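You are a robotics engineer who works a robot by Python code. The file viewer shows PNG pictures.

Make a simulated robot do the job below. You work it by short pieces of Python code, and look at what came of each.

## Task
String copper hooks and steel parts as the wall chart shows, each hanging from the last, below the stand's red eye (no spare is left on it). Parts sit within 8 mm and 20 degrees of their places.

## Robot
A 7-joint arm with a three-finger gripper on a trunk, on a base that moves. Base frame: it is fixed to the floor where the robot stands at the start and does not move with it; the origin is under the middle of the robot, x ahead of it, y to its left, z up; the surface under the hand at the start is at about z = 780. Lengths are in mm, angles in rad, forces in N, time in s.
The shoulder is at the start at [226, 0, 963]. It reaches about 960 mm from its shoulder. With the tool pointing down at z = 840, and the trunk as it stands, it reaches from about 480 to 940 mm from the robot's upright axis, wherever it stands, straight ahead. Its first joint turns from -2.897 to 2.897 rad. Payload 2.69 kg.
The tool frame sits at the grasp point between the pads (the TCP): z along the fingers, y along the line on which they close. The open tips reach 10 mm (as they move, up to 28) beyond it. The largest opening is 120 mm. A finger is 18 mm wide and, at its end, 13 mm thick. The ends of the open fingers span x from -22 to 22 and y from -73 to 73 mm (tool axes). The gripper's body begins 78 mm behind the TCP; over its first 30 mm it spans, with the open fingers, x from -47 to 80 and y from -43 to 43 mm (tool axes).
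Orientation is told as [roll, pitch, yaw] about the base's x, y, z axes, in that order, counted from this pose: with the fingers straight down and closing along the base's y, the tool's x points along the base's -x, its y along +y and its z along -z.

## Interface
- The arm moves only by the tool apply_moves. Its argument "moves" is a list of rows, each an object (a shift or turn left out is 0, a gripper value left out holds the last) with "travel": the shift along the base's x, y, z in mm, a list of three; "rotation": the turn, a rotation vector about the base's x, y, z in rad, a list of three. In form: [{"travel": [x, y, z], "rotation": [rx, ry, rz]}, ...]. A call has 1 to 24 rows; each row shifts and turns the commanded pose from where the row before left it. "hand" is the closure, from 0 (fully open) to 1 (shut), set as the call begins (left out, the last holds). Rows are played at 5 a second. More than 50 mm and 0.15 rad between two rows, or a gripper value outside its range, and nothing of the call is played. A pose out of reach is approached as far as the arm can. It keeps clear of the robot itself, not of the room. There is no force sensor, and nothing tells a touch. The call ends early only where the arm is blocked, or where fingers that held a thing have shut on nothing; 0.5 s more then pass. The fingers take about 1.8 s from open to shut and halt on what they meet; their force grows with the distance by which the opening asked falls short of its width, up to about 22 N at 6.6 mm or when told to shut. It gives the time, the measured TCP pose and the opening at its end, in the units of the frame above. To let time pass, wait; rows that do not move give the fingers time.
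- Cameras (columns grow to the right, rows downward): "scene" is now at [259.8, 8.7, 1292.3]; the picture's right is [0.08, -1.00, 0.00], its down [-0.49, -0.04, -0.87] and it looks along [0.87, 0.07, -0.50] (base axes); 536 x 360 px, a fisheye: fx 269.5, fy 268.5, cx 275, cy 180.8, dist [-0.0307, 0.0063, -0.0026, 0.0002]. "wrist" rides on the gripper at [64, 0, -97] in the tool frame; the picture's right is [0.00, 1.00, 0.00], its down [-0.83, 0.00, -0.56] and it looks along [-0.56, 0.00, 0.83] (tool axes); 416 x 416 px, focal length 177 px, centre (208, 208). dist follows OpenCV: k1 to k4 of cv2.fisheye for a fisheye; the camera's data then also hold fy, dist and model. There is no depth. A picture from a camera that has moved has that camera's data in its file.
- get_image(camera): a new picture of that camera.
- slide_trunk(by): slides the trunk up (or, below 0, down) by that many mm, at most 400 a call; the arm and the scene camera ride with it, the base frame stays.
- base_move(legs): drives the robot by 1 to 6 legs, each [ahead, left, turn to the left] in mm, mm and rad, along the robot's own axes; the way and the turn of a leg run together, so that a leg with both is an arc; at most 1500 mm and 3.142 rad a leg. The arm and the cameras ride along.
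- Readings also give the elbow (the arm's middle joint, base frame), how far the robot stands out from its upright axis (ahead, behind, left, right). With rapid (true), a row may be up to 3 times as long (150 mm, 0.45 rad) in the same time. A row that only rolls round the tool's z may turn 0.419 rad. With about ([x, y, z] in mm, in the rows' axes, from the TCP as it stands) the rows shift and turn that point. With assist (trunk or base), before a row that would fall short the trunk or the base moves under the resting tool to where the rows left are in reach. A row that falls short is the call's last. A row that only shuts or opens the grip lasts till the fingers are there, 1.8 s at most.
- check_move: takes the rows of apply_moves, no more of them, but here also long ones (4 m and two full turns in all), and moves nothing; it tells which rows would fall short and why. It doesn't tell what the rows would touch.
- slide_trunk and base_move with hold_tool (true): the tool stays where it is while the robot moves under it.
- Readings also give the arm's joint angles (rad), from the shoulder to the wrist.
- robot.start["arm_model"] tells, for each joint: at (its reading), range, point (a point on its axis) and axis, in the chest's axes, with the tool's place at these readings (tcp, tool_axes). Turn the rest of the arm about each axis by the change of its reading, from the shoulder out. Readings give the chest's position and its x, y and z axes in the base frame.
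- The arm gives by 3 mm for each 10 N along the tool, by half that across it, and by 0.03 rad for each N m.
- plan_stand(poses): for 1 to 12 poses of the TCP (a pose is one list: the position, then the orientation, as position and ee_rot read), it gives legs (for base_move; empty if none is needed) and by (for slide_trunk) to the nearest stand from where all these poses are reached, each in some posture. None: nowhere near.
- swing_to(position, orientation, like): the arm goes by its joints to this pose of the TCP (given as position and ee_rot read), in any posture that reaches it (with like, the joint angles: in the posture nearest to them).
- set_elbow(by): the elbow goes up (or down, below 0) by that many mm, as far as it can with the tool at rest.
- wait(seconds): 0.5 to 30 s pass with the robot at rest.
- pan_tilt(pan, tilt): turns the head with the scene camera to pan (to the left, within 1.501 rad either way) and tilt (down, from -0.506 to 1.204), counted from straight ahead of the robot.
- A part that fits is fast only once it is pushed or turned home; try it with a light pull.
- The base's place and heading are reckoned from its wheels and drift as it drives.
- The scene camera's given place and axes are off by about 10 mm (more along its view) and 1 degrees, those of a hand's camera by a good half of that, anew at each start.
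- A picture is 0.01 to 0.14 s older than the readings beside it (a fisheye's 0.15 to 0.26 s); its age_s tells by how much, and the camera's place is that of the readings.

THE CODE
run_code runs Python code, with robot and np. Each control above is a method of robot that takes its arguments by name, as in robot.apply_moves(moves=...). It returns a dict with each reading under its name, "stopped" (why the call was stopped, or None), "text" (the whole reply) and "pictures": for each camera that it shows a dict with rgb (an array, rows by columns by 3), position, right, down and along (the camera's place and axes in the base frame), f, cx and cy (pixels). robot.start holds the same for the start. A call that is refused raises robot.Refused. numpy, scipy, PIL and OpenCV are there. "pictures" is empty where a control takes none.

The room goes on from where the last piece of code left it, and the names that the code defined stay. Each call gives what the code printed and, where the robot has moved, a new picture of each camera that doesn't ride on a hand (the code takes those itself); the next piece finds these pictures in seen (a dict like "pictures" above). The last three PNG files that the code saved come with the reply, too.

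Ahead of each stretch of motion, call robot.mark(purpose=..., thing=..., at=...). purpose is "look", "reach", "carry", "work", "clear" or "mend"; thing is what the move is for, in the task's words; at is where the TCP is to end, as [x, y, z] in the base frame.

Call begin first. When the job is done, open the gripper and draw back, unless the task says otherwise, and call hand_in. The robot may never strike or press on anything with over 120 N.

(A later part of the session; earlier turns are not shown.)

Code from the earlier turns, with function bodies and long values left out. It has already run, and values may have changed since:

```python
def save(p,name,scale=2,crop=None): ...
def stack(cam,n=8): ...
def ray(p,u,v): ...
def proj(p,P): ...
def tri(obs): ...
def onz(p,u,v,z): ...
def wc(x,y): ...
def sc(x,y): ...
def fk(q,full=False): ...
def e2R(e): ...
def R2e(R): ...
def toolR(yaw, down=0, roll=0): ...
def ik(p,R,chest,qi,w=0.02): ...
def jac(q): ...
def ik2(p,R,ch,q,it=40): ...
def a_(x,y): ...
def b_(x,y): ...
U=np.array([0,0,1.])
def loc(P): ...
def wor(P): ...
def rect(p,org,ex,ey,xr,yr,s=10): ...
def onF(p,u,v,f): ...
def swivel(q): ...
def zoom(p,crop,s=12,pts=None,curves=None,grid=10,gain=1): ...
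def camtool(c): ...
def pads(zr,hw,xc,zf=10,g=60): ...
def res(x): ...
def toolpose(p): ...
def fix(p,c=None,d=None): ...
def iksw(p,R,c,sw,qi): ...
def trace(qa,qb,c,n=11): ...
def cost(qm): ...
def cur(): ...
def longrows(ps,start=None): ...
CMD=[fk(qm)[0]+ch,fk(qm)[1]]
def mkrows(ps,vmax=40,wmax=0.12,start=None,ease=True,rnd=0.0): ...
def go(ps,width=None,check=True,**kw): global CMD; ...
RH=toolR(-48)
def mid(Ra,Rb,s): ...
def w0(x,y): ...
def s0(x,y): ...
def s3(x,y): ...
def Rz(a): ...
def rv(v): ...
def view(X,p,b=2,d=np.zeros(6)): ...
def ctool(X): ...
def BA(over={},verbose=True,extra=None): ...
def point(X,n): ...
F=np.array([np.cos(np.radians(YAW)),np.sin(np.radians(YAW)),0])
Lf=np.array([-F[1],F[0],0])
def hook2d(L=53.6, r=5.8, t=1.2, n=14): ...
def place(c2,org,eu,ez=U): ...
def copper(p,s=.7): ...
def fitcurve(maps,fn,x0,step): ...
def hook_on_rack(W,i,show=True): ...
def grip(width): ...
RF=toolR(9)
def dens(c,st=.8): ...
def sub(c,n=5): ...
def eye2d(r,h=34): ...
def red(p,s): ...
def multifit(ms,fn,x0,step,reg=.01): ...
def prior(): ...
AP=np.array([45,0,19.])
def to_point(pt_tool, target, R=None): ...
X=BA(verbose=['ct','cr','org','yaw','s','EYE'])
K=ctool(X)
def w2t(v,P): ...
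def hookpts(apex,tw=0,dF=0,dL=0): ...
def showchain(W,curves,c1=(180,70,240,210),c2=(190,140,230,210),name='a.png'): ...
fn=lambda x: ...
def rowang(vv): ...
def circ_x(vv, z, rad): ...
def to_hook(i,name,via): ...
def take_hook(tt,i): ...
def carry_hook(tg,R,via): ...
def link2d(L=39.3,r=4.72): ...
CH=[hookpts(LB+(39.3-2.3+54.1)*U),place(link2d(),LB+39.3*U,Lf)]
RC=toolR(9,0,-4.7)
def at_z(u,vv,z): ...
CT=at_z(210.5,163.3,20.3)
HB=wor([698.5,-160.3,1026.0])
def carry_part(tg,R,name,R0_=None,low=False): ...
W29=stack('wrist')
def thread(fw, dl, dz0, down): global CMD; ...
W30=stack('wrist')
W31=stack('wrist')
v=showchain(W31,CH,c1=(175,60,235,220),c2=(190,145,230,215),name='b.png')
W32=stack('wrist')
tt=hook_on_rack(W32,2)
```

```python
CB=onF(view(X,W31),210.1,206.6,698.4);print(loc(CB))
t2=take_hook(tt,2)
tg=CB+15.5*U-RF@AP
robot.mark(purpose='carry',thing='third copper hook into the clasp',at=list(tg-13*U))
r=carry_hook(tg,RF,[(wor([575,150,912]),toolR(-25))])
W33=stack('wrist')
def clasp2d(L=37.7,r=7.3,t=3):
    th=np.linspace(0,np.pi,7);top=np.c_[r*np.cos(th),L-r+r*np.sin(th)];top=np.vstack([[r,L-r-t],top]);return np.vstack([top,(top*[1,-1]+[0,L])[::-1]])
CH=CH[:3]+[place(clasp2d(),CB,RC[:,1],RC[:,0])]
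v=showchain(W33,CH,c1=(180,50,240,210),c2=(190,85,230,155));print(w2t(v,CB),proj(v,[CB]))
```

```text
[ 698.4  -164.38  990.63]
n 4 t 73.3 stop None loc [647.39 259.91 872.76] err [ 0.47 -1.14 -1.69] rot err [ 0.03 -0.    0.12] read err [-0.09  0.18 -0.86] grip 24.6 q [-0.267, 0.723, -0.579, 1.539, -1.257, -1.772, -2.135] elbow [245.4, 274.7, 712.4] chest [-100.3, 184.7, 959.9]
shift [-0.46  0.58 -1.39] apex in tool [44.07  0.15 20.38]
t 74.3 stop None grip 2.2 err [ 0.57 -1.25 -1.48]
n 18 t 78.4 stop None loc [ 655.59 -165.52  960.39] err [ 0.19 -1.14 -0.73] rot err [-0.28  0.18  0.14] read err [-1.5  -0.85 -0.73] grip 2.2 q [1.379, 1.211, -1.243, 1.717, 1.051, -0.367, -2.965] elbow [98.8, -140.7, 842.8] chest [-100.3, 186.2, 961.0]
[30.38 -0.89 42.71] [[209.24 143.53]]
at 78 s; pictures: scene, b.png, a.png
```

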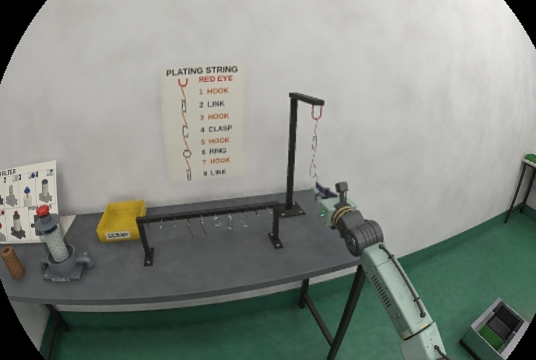

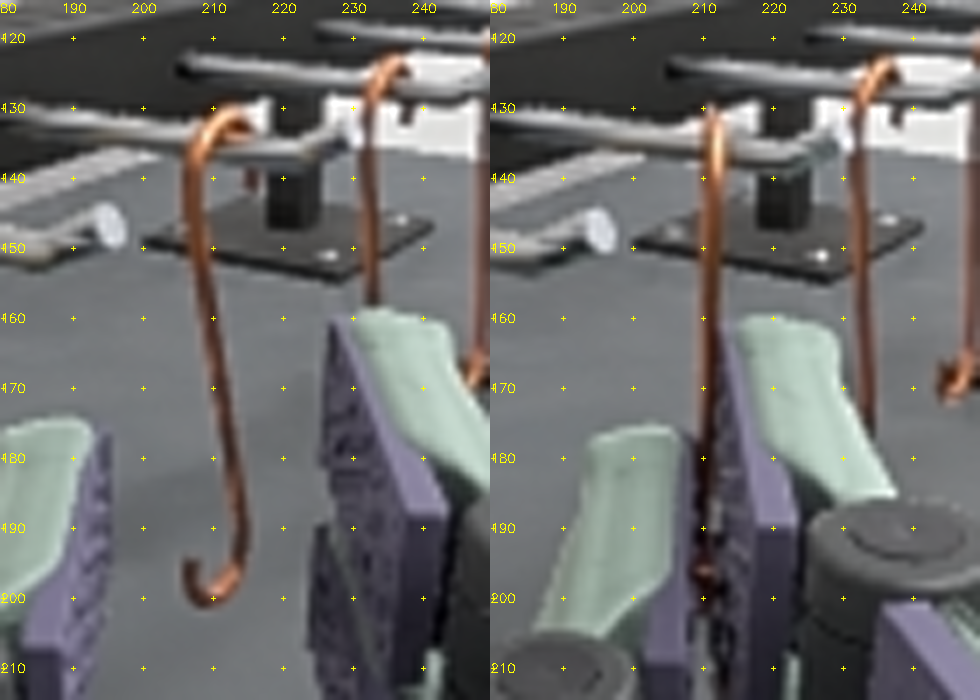

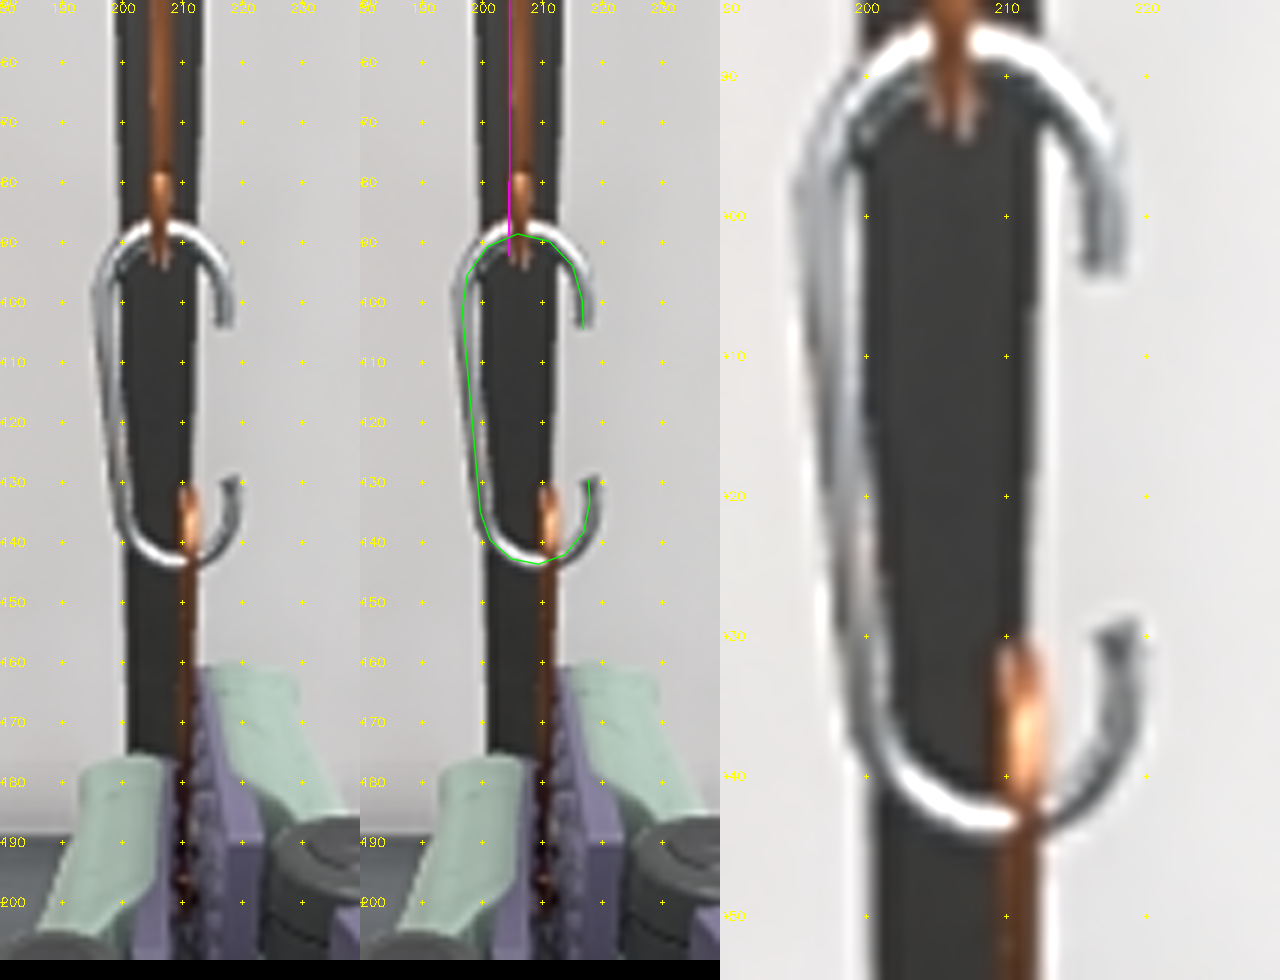

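```python
thread(22.9,1.0,1.2,12.1)
W34=stack('wrist');S34=stack('scene')
v=showchain(W34,CH,c1=(180,50,240,210),c2=(190,100,230,155));print(w2t(v,CB),proj(v,[CB]))
```

```text
t 80.4 None loc [ 678.63 -165.23  949.82] err [ 0.33 -1.85 -0.4 ] grip 2.2 [1.354, 1.34, -1.382, 1.651, 0.894, -0.227, -2.695]
[40.84 -0.7  19.69] [[210.24 136.39]]
at 80 s; pictures: scene, a.png
```

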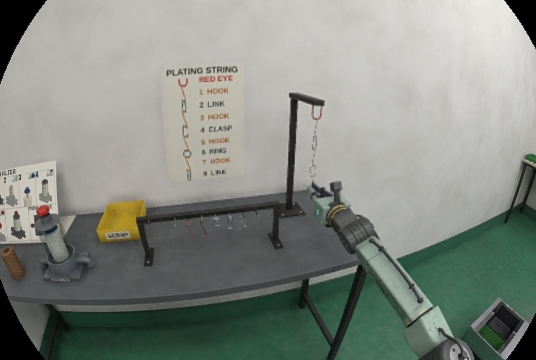

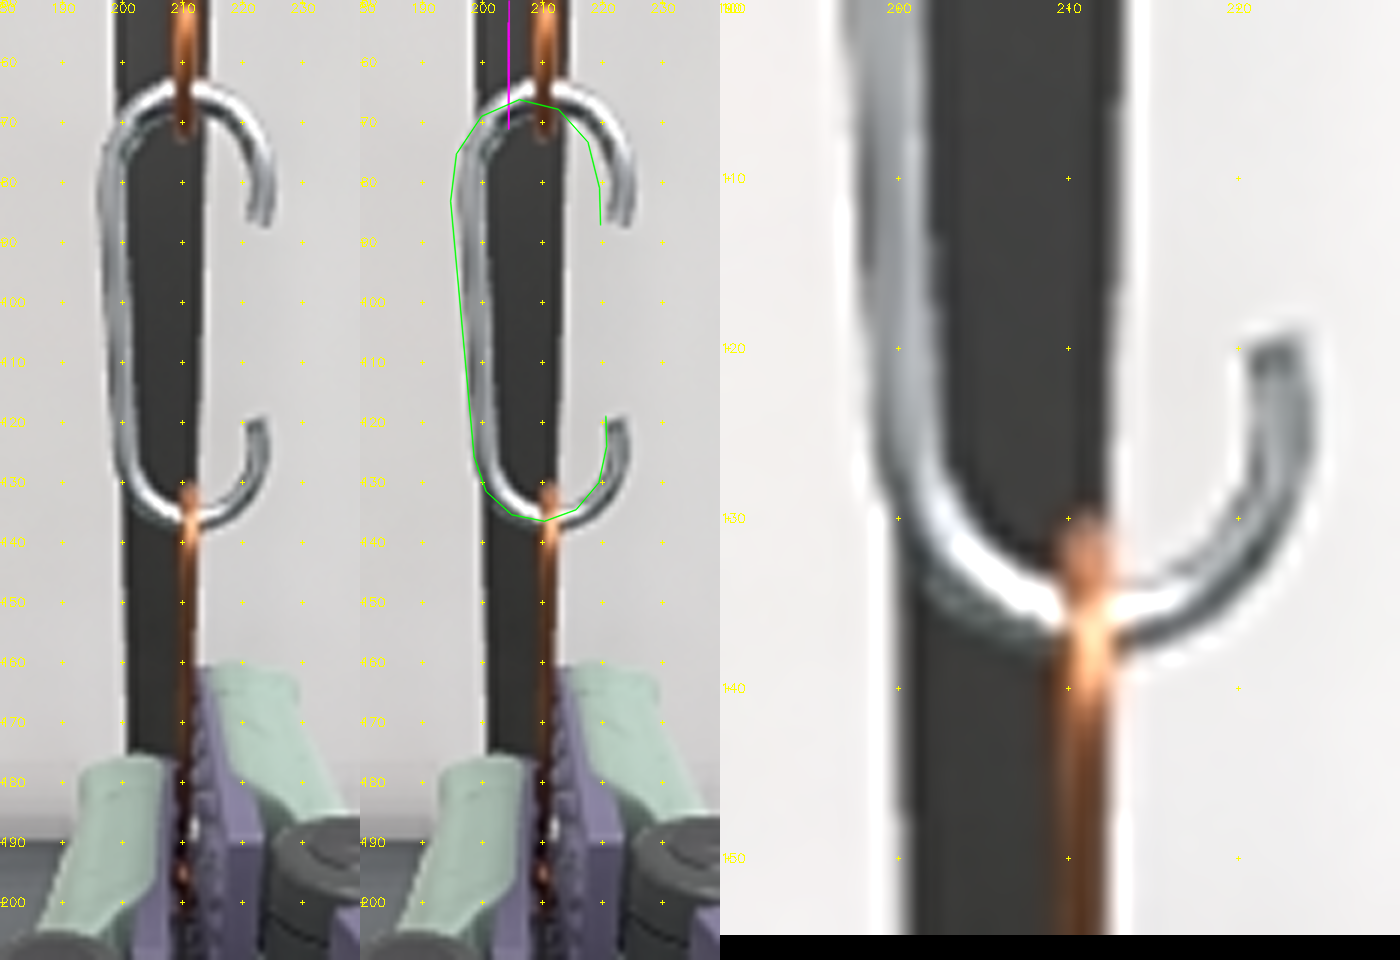

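```python
robot.mark(purpose='clear',thing='third copper hook',at=list(CMD[0]-35*F))
grip(32.3)
W35=stack('wrist')
CH.append(hookpts(CB+2.3*U))
v=showchain(W35,CH,c1=(180,50,240,210),c2=(190,125,230,210),name='b.png')
assert copper(W35)[150:175,198:222].max(1).min()>12
G=point(X,'t-1')-12.1*U-21*F
robot.mark(purpose='reach',thing='steel ring',at=list(G))
r=go([(CMD[0]-35*F,RF),(wor([600,-125,940]),RF),(G-42*F+4*U-25*Lf,RF),(G-32*F+.8*Lf,RF)],vmax=[20,30,42,20],rnd=.3)
W36=stack('wrist');save(zoom(W36,(150,140,270,215),11),'a.png',1);print(w2t(view(X,W36),point(X,'t-1')))
```

```text
t 81.1 stop None grip 32.1 err [ 0.22 -1.85 -0.21]
n 12 t 83.9 stop None loc [605.12 129.52 905.34] err [ 0.39 -0.25 -0.77] rot err [-0.3   0.21  0.05] read err [ 0.64 -1.18 -1.71] grip 32.1 q [1.159, 0.766, -1.375, 2.332, 0.009, -0.944, -2.398] elbow [135.2, -29.5, 705.7] chest [-100.3, 186.2, 960.9]
[13.05  0.66 52.57]
at 84 s; pictures: scene, b.png, a.png
```

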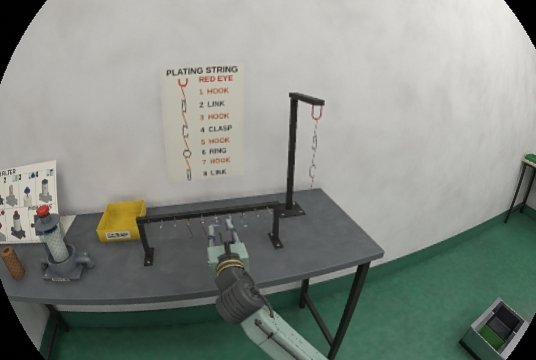

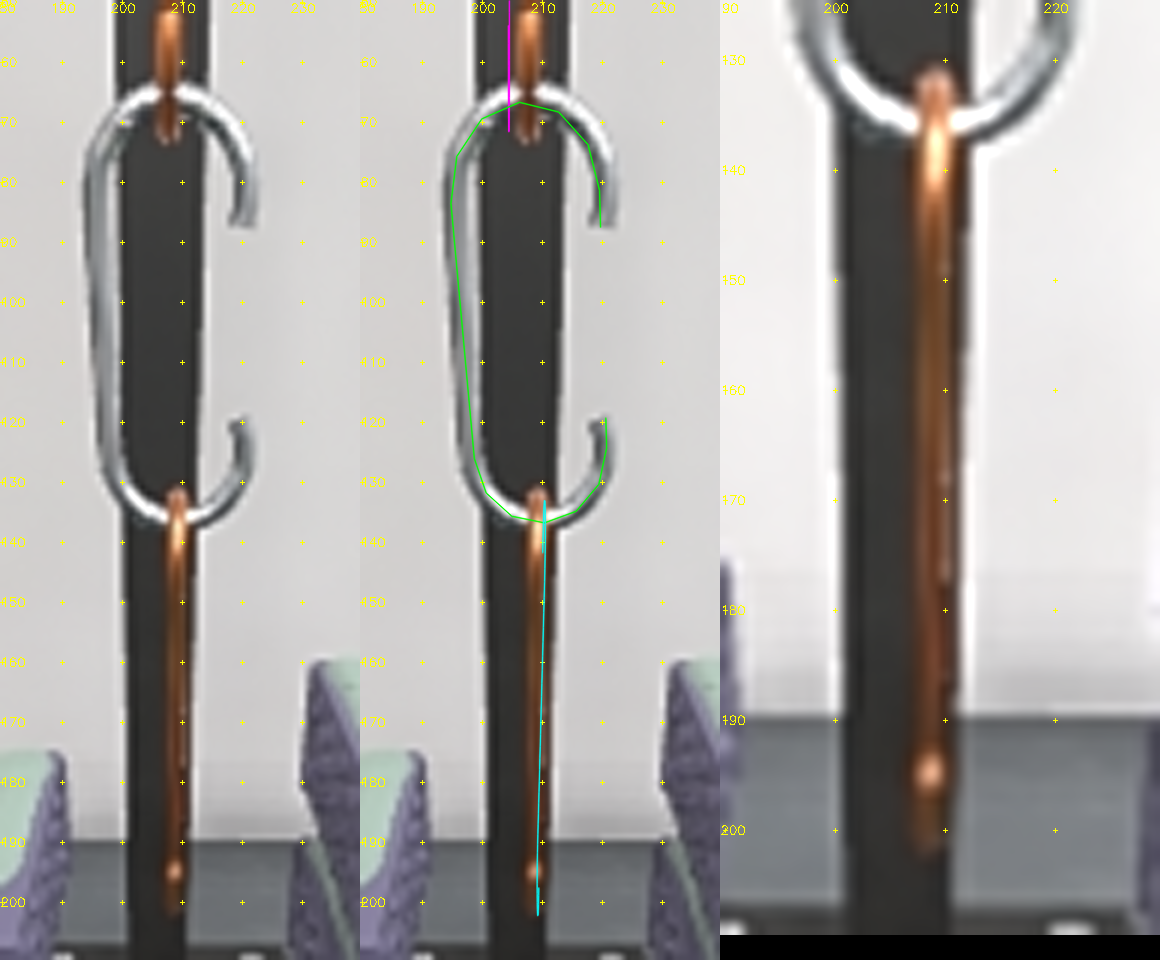

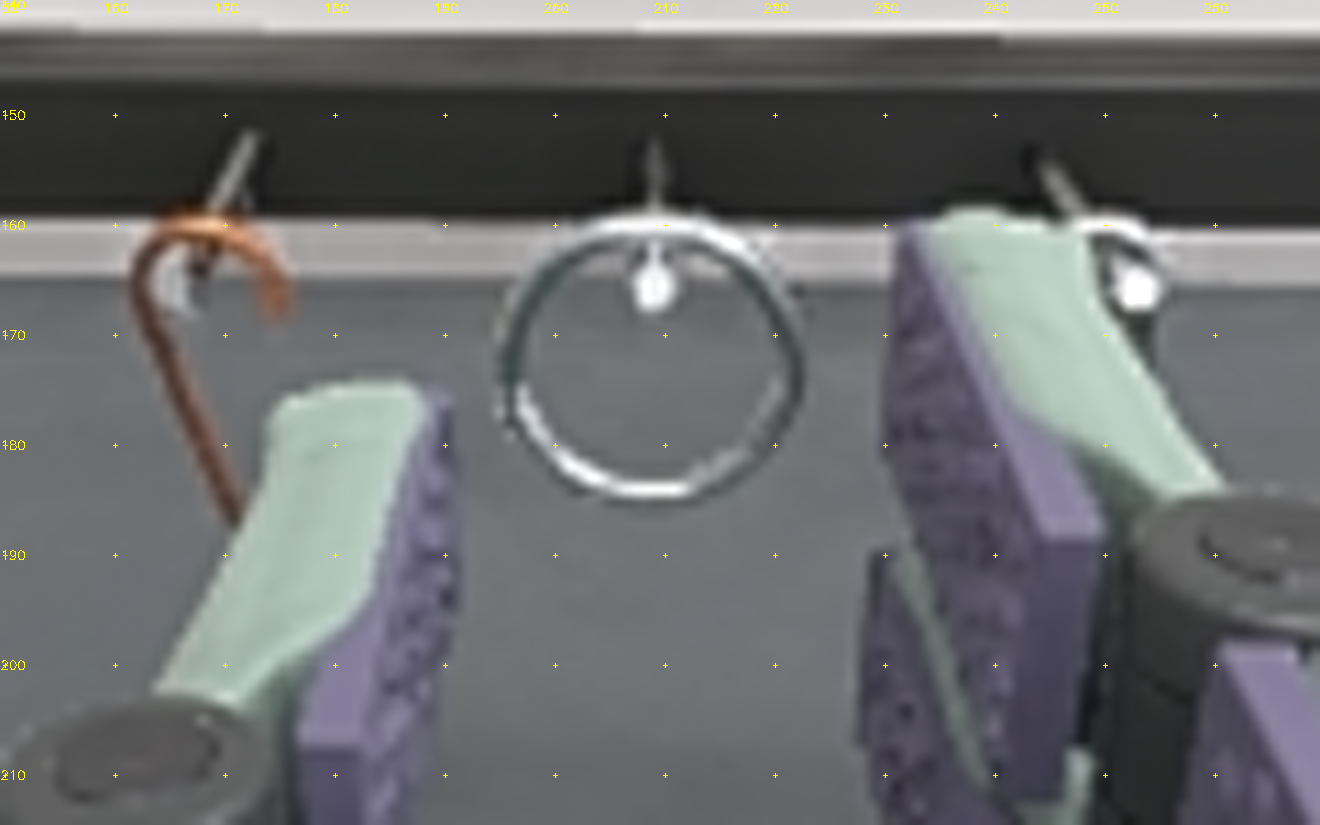

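```python
z=52.57
P={n:at_z(*u,z) for n,u in dict(top=(209,160.3),bot=(208.6,184.4),L=(196,172.7),R=(221.4,173)).items()};print(P)
d=RF@np.array([(P['top'][0]+P['bot'][0])/2,(P['L'][1]+P['R'][1])/2,z-20.7]);print(loc(d))
r=go([(CMD[0]+d-14*F+.3*Lf,RF),(CMD[0]+d+.3*Lf,RF)],vmax=10)
W37=stack('wrist');print(w2t(view(X,W37),point(X,'t-1')))
th=np.linspace(0,2*np.pi,40);ring2d=np.c_[12.2*np.cos(th),12.2*np.sin(th)]
save(zoom(W37,(150,145,270,220),11,curves=[proj(K,place(ring2d,[0,0,20.7],np.array([0,1,0.]),np.array([1,0,0.])))]),'a.png',1)
```

```text
{'top': array([12.9 , -0.74, 52.57]), 'bot': array([-11.76,  -0.86,  52.57]), 'L': array([  0.66, -13.1 ,  52.57]), 'R': array([ 0.45, 11.36, 52.57])}
[31.87  0.87  0.57]
n 5 t 85.2 stop None loc [636.53 129.87 904.5 ] err [-0.07 -1.06 -2.18] rot err [-0.24  0.23  0.05] read err [ 0.14 -1.15 -0.39] grip 32.1 q [1.063, 0.792, -1.312, 2.232, 0.007, -0.915, -2.386] elbow [158.7, -24.7, 717.3] chest [-99.8, 185.8, 960.4]
[13.79  0.99 21.15]
at 85 s; pictures: scene, a.png
```

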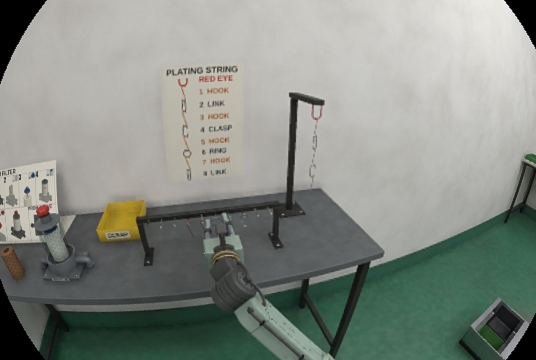

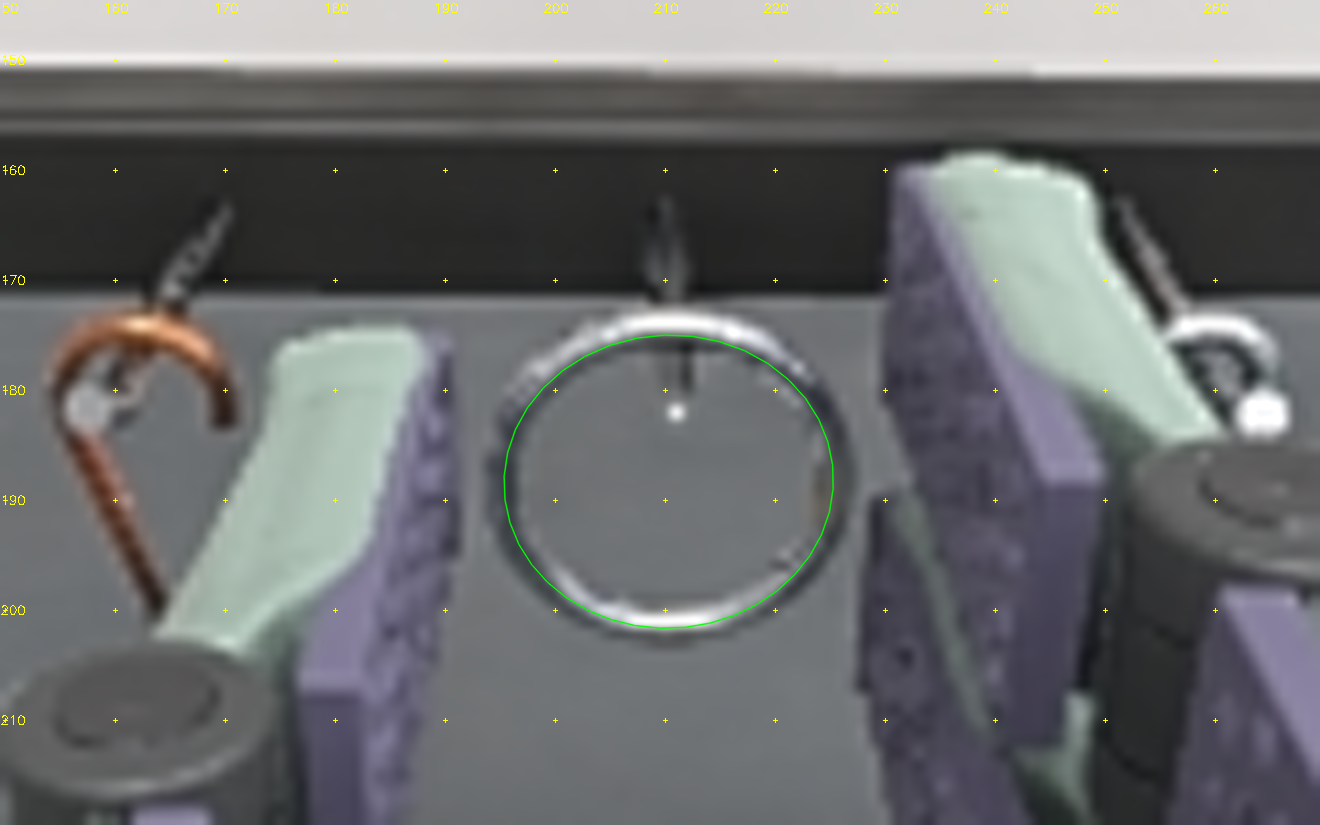

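```python
r=grip(23.2)
W38=stack('wrist');save(zoom(W38,(170,150,250,220),10,curves=[proj(K,place(ring2d,[0,0,20.7],np.array([0,1,0.]),np.array([1,0,0.])))]),'b.png',1)
assert 25<r['grip_width']<28.5
RT=np.array([12.6,0,21.])
HB=wor([698.4,-162.5,990.8+2.3-54.1]);CH[4]=hookpts(HB+54.1*U)
r=carry_part(HB+13*U-1*F-RF@RT,RF,'steel ring onto the third hook',low=True)
W39=stack('wrist')
v=showchain(W39,CH,c1=(180,60,240,220),c2=(185,150,235,215));print(w2t(v,HB),proj(v,[HB,HB+7*U-5.8*F]))
```

```text
t 86.1 stop None grip 26.2 err [ 0.32 -0.91  0.33]
n 14 t 89.4 stop None loc [ 654.48 -163.69  939.15] err [ 0.08 -1.19 -0.25] rot err [-0.24  0.21 -0.04] read err [-0.04 -0.47  0.6 ] grip 26.2 q [1.429, 1.353, -1.435, 1.726, 0.777, -0.202, -2.555] elbow [85.1, -155.4, 888.9] chest [-99.9, 185.8, 960.6]
[ 0.03 -1.22 43.93] [[208.46 177.08]
 [208.65 172.45]]
at 89 s; pictures: scene, b.png, a.png
```

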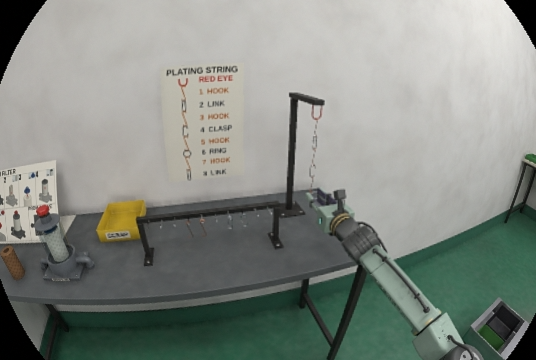

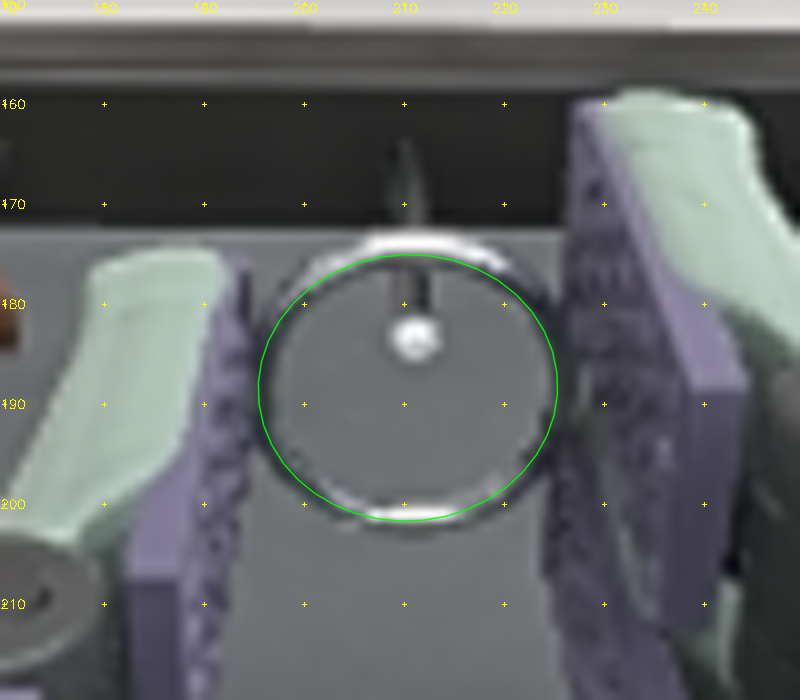

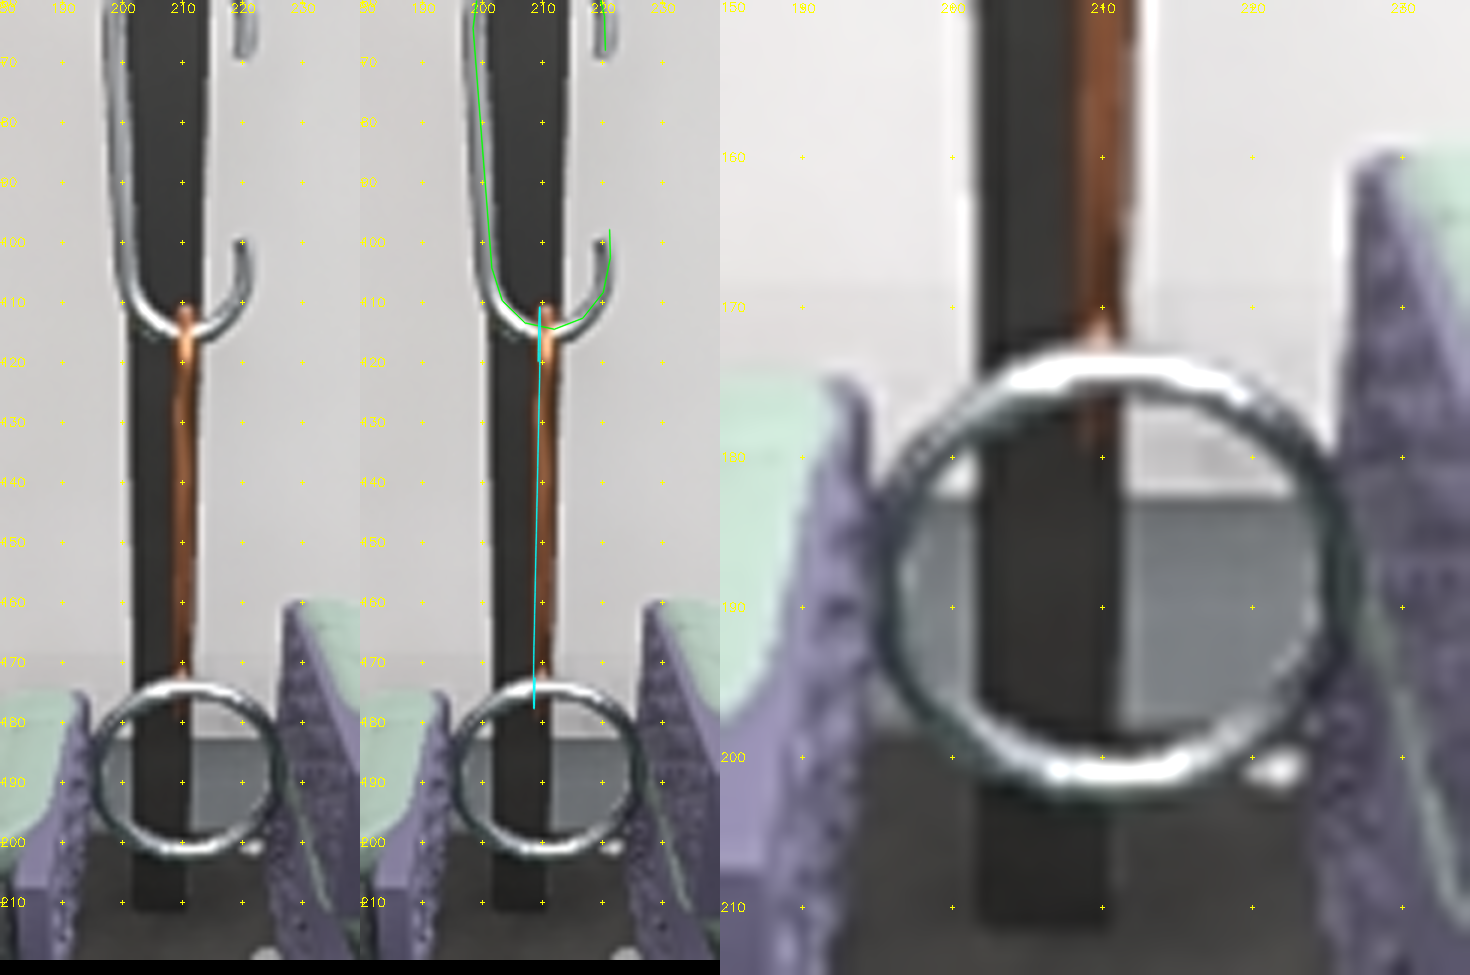

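```python
thread(23.0,0.2,0,9.8)
W40=stack('wrist')
v=showchain(W40,CH,c1=(180,60,240,220),c2=(190,155,230,205));print(w2t(v,HB),proj(v,[HB,HB+7*U-5.8*F]))
```

```text
t 91.4 None loc [ 677.51 -163.7   928.94] err [ 0.11 -1.4  -0.66] grip 26.2 [1.367, 1.34, -1.436, 1.653, 0.75, -0.183, -2.55]
[10.12 -1.15 20.86] [[209.03 177.34]
 [209.29 171.84]]
at 91 s; pictures: scene, a.png
```

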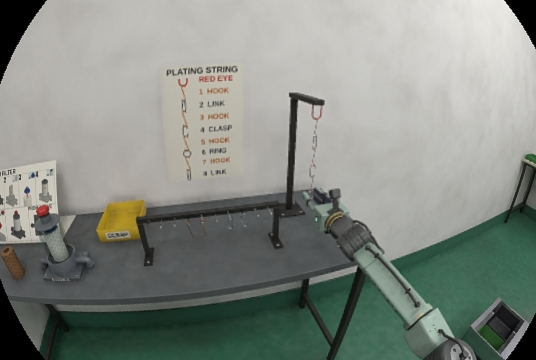

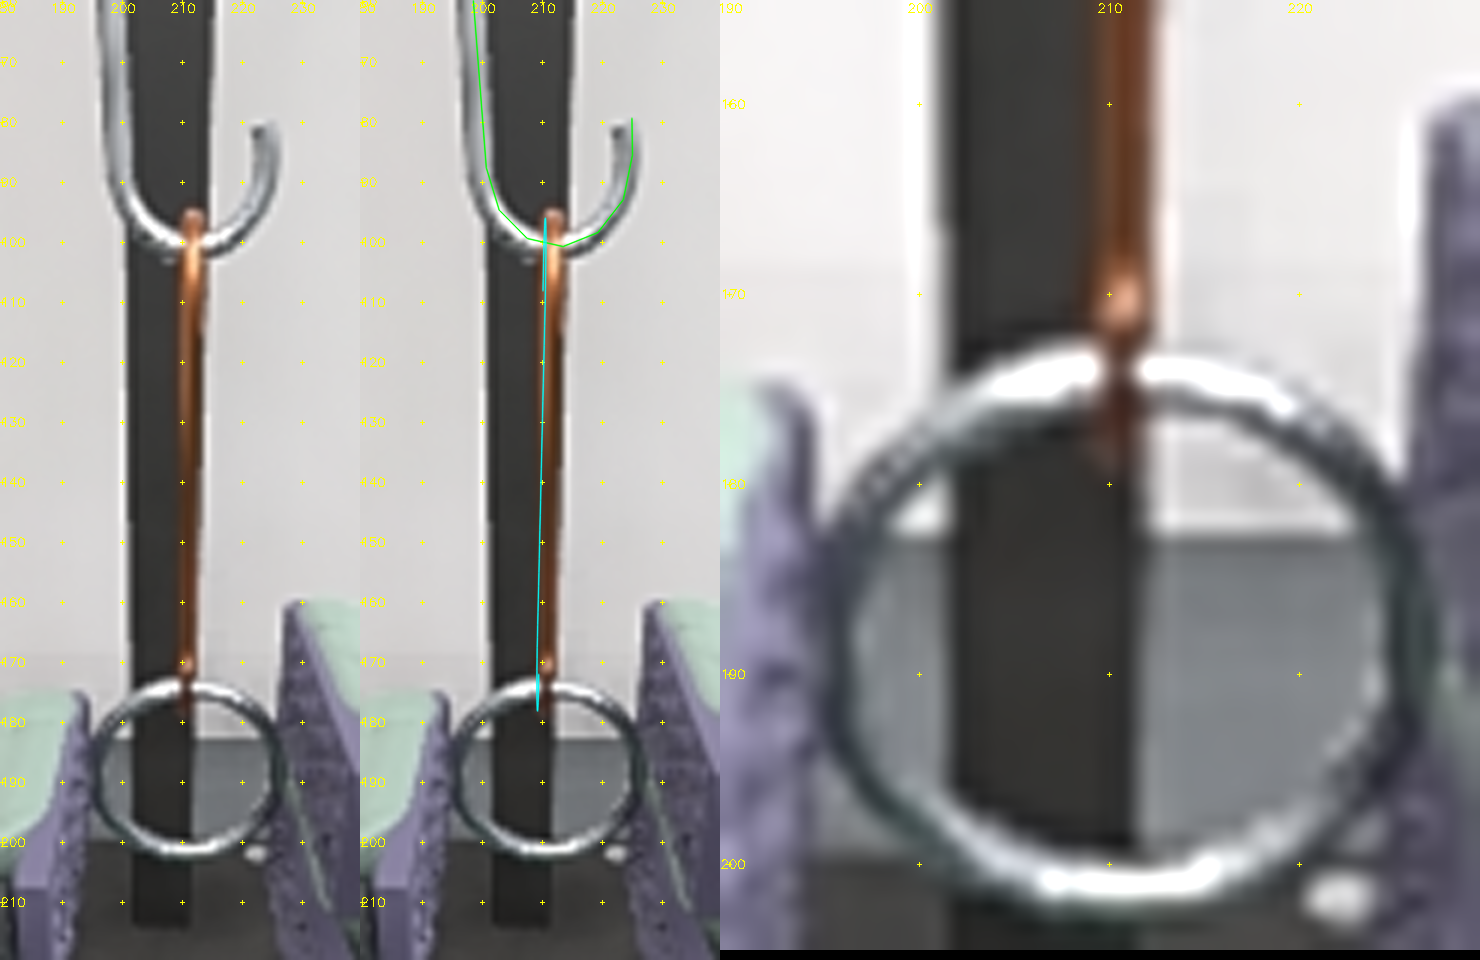

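```python
robot.mark(purpose='clear',thing='steel ring',at=list(CMD[0]-35*F))
grip(34)
W41=stack('wrist');v=showchain(W41,CH,c1=(180,60,240,220),c2=(190,155,230,205),name='b.png')
assert W41['rgb'][172:178,203:208].max()>170
go([(CMD[0]-35*F,RF)],vmax=20)
G=point(X,'t1')-45*U-18.7*RH[:,2]
robot.mark(purpose='reach',thing='fourth copper hook',at=list(G))
r=go([(wor([597,-110,925]),toolR(6)),(wor([562,130,895]),toolR(-28)),(G-62*RH[:,2]-18*F+6*U,RH),(G-26*RH[:,2]+.8*U,RH)],width=17,vmax=[35,44,38,18],rnd=.3)
W42=stack('wrist');tt=hook_on_rack(W42,1);save(W42,'w.png',2)
```

```text
t 91.9 stop None grip 33.4 err [ 0.1  -1.38 -0.57]
n 2 t 92.8 stop None loc [ 643.46 -163.09  929.62] err [ 1.06 -0.79  0.02] rot err [-0.19  0.1  -0.1 ] read err [-1.1  -1.34 -0.6 ] grip 33.4 q [1.464, 1.333, -1.452, 1.759, 0.742, -0.195, -2.534] elbow [76.4, -156.7, 879.8] chest [-99.8, 185.8, 960.6]
n 16 t 96.4 stop None loc [634.82 241.27 872.77] err [ 1.46 -1.19 -1.24] rot err [-0.05  0.32  0.  ] read err [ 1.01 -0.42 -1.31] grip 16.6 q [-0.185, 0.693, -0.649, 1.621, -1.236, -1.792, -2.166] elbow [243.8, 256.2, 702.3] chest [-99.6, 186.0, 962.2]
shift [-0.77  0.9  -0.83] apex in tool [44.71  0.03 43.7 ]
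at 96 s; pictures: scene, b.png, a.png, w.png
```

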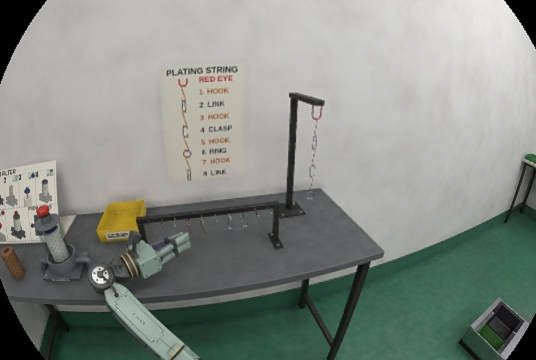

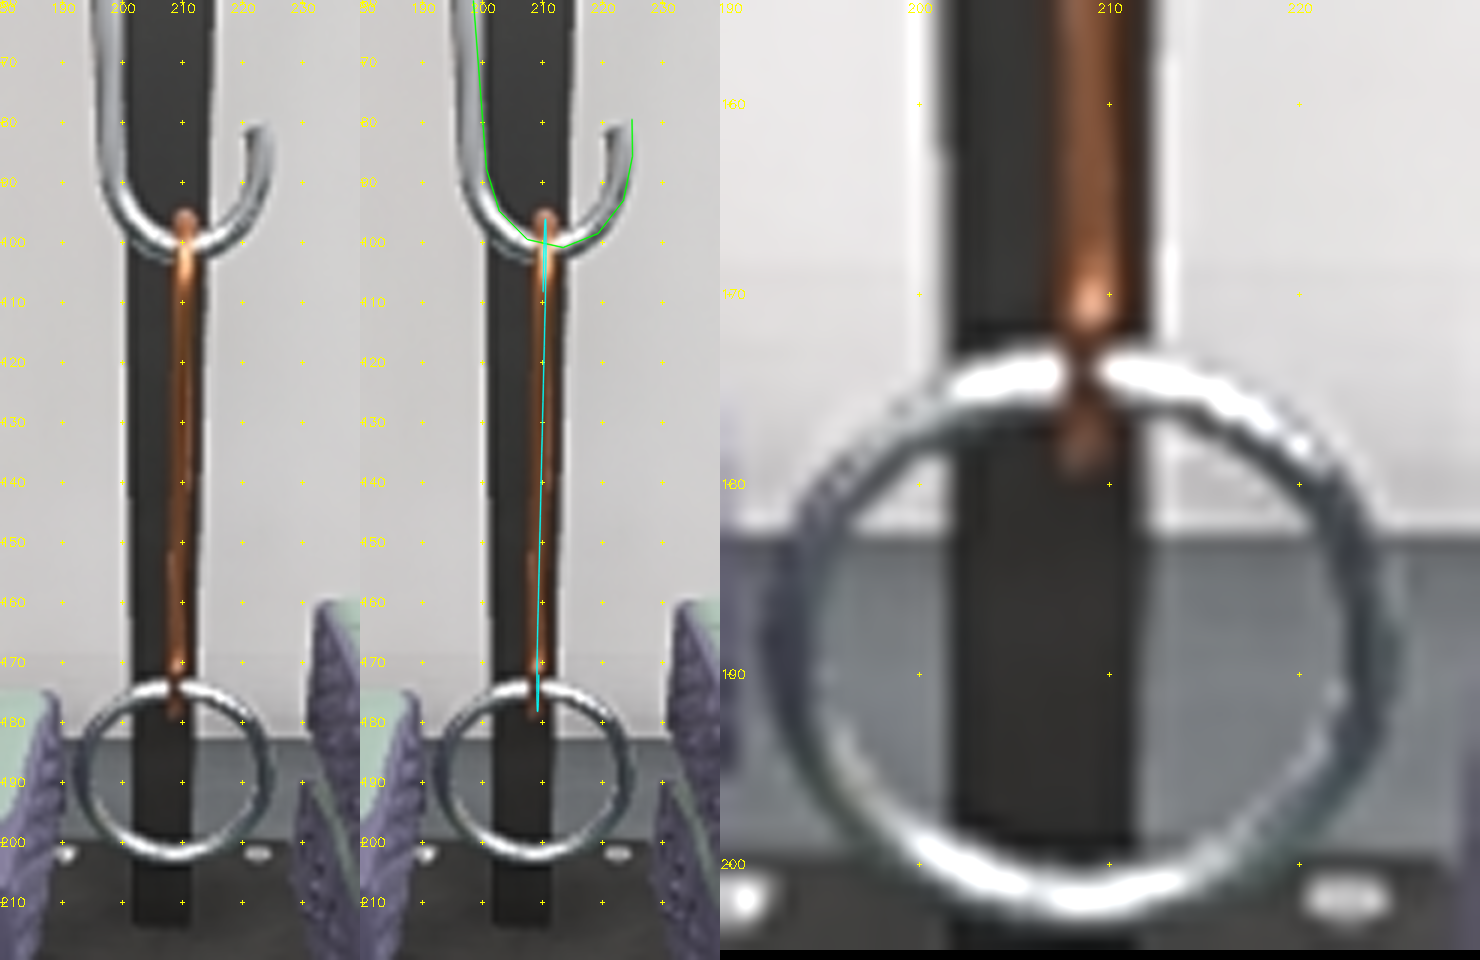

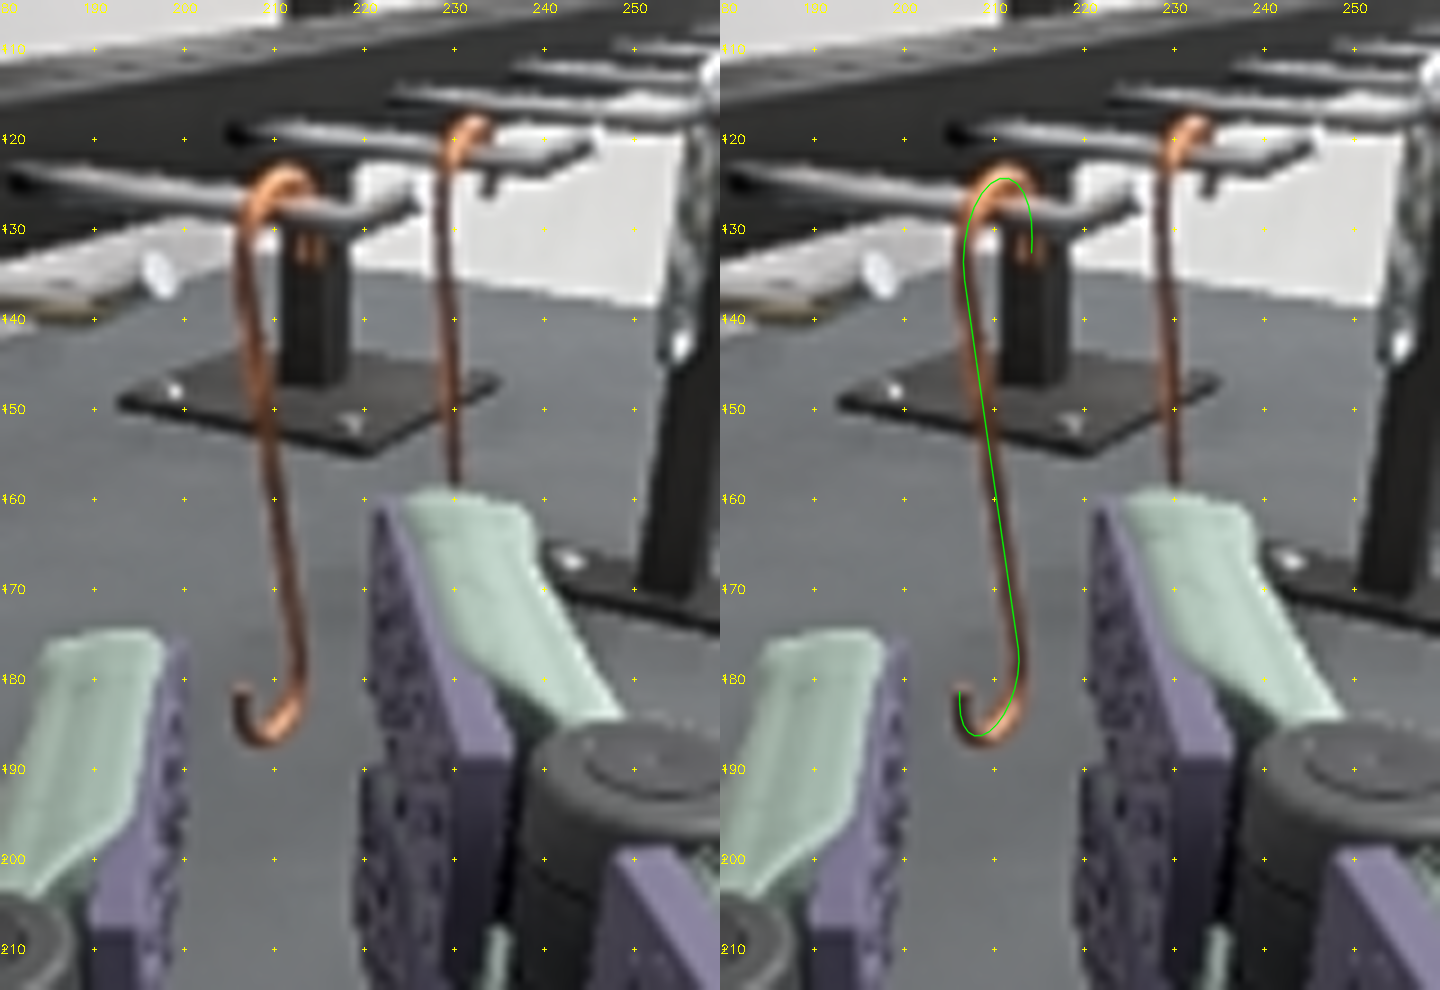

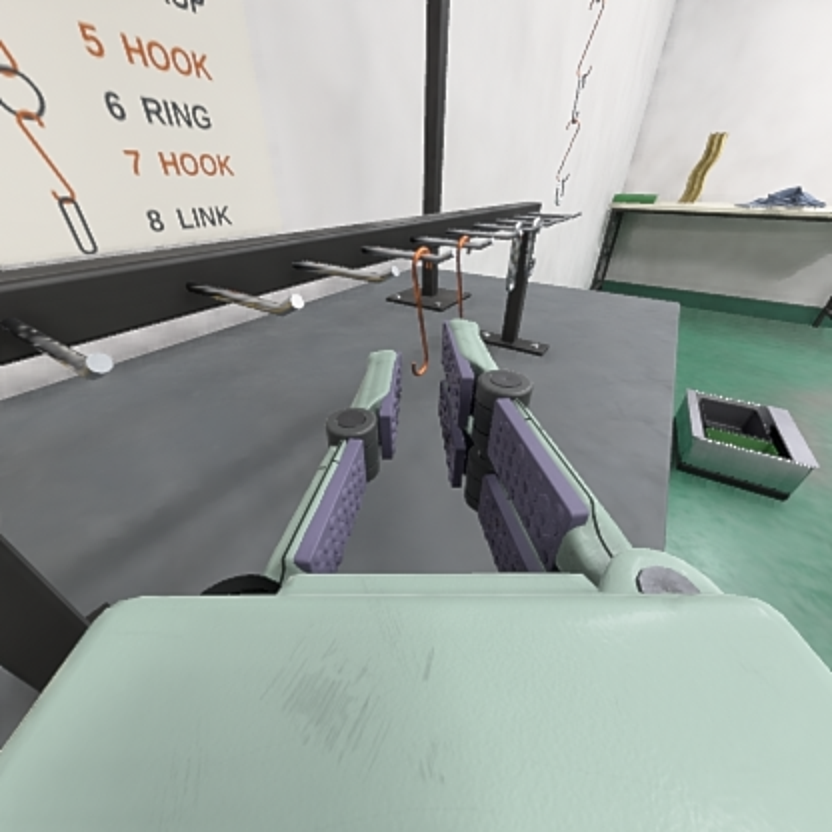

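```python
RB=onF(view(X,W41),208.3,202.1,698.4);print(loc(RB))
t2=take_hook(tt,1)
tg=RB+14.5*U-RF@np.array([t2[0],0,t2[2]])+1.0*Lf+.5*U
robot.mark(purpose='carry',thing='fourth copper hook into the ring',at=list(tg-12*U))
r=carry_hook(tg,RF,[(wor([575,115,890]),toolR(-25)),(wor([597,-95,888]),toolR(5))])
W43=stack('wrist')
CH=CH[:5]+[place(ring2d,RB+12.2*U,Lf)]
v=showchain(W43,CH,c1=(180,50,240,210),c2=(185,95,235,160));print(w2t(v,RB),proj(v,[RB]))
```

```text
[ 698.4  -162.22  916.11]
n 4 t 97.6 stop None loc [647.39 220.96 872.35] err [ 0.5  -0.6  -1.37] rot err [-0.02  0.3   0.06] read err [-0.76 -1.13  0.18] grip 16.6 q [-0.15, 0.695, -0.635, 1.613, -1.213, -1.747, -2.159] elbow [248.7, 245.4, 703.1] chest [-99.6, 186.0, 962.2]
shift [-0.75 -0.04 -1.16] apex in tool [44.75 -0.47 18.87]
t 98.3 stop None grip 1.9 err [ 0.52 -0.6  -1.36]
n 17 t 103.2 stop None loc [ 655.04 -160.62  885.95] err [-0.49  0.6  -0.41] rot err [-0.13 -0.09  0.11] read err [-1.38  0.11  0.73] grip 1.9 q [1.422, 1.173, -1.408, 1.707, 0.901, -0.209, -2.854] elbow [84.3, -137.1, 827.0] chest [-100.4, 185.4, 961.7]
[30.09  1.75 43.41] [[212.42 143.7 ]]
at 103 s; pictures: scene, b.png, a.png
```

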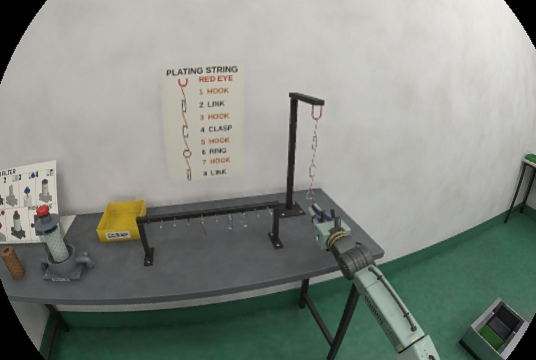

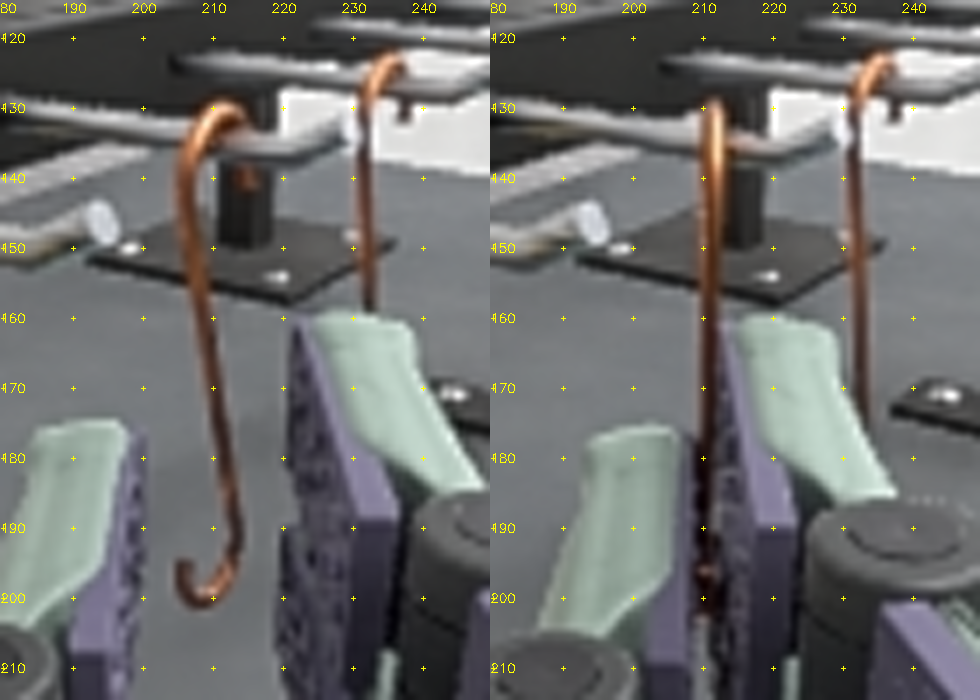

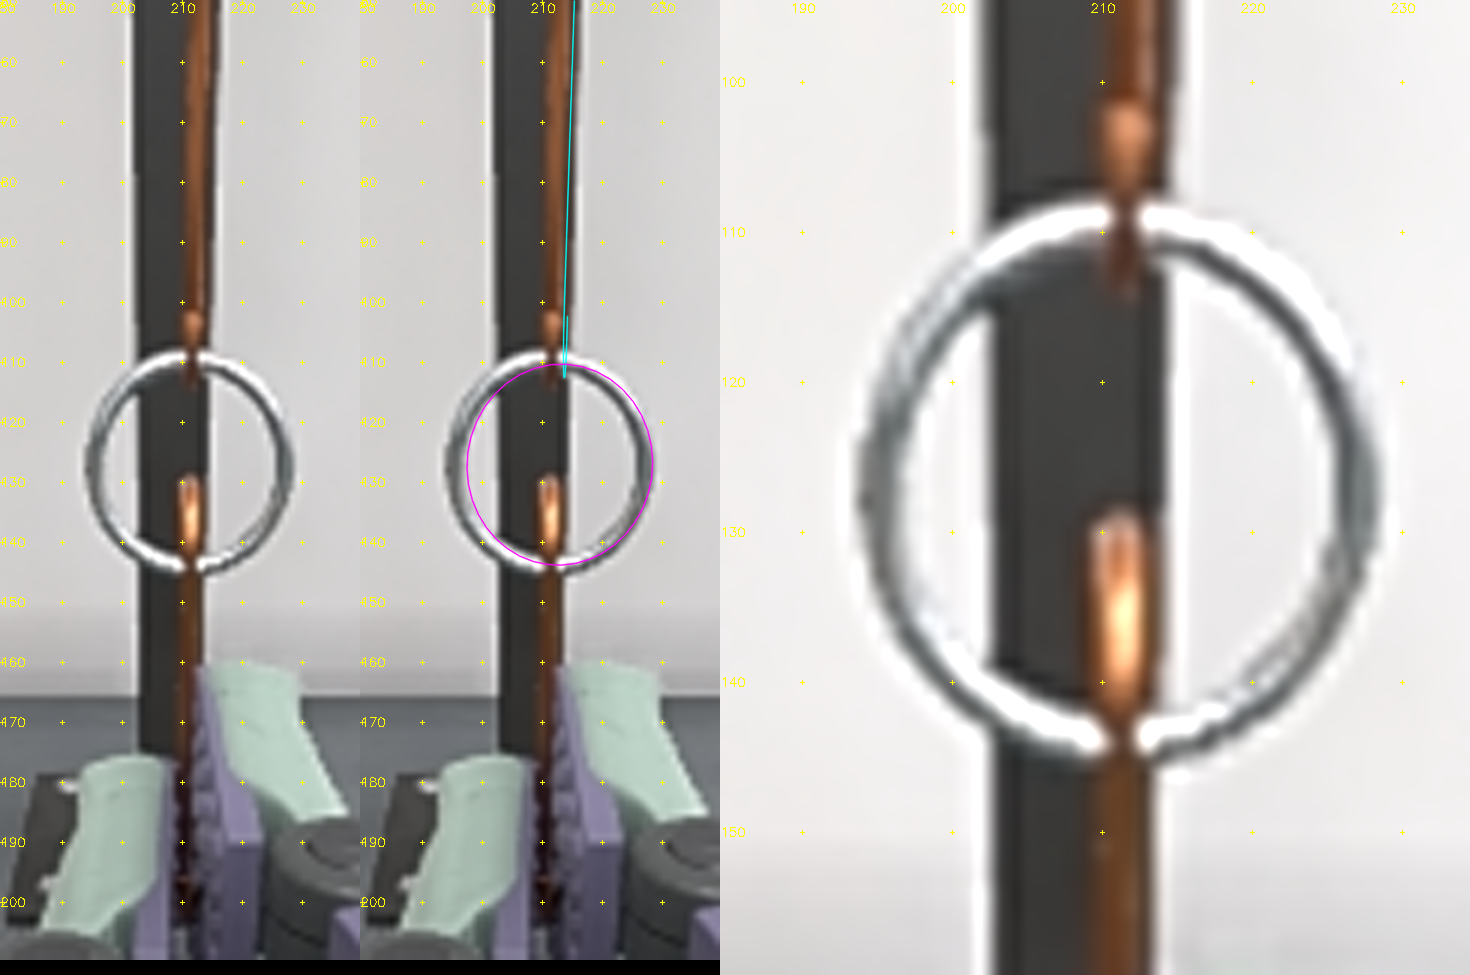

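```python
thread(24.2,-0.2,0,12.1)
W44=stack('wrist')
CH[5]=place(ring2d*12.4/12.2,RB+12.3*U+1.2*Lf,Lf)
v=showchain(W44,CH,c1=(180,50,240,210),c2=(185,80,235,150));print(w2t(v,RB),proj(v,[RB]))
```

```text
t 105.1 None loc [ 680.17 -162.52  876.04] err [ 0.43 -1.1   1.77] grip 1.9 [1.36, 1.227, -1.463, 1.62, 0.707, -0.133, -2.62]
[40.01 -0.16 18.38] [[211.06 138.12]]
at 105 s; pictures: scene, a.png
```

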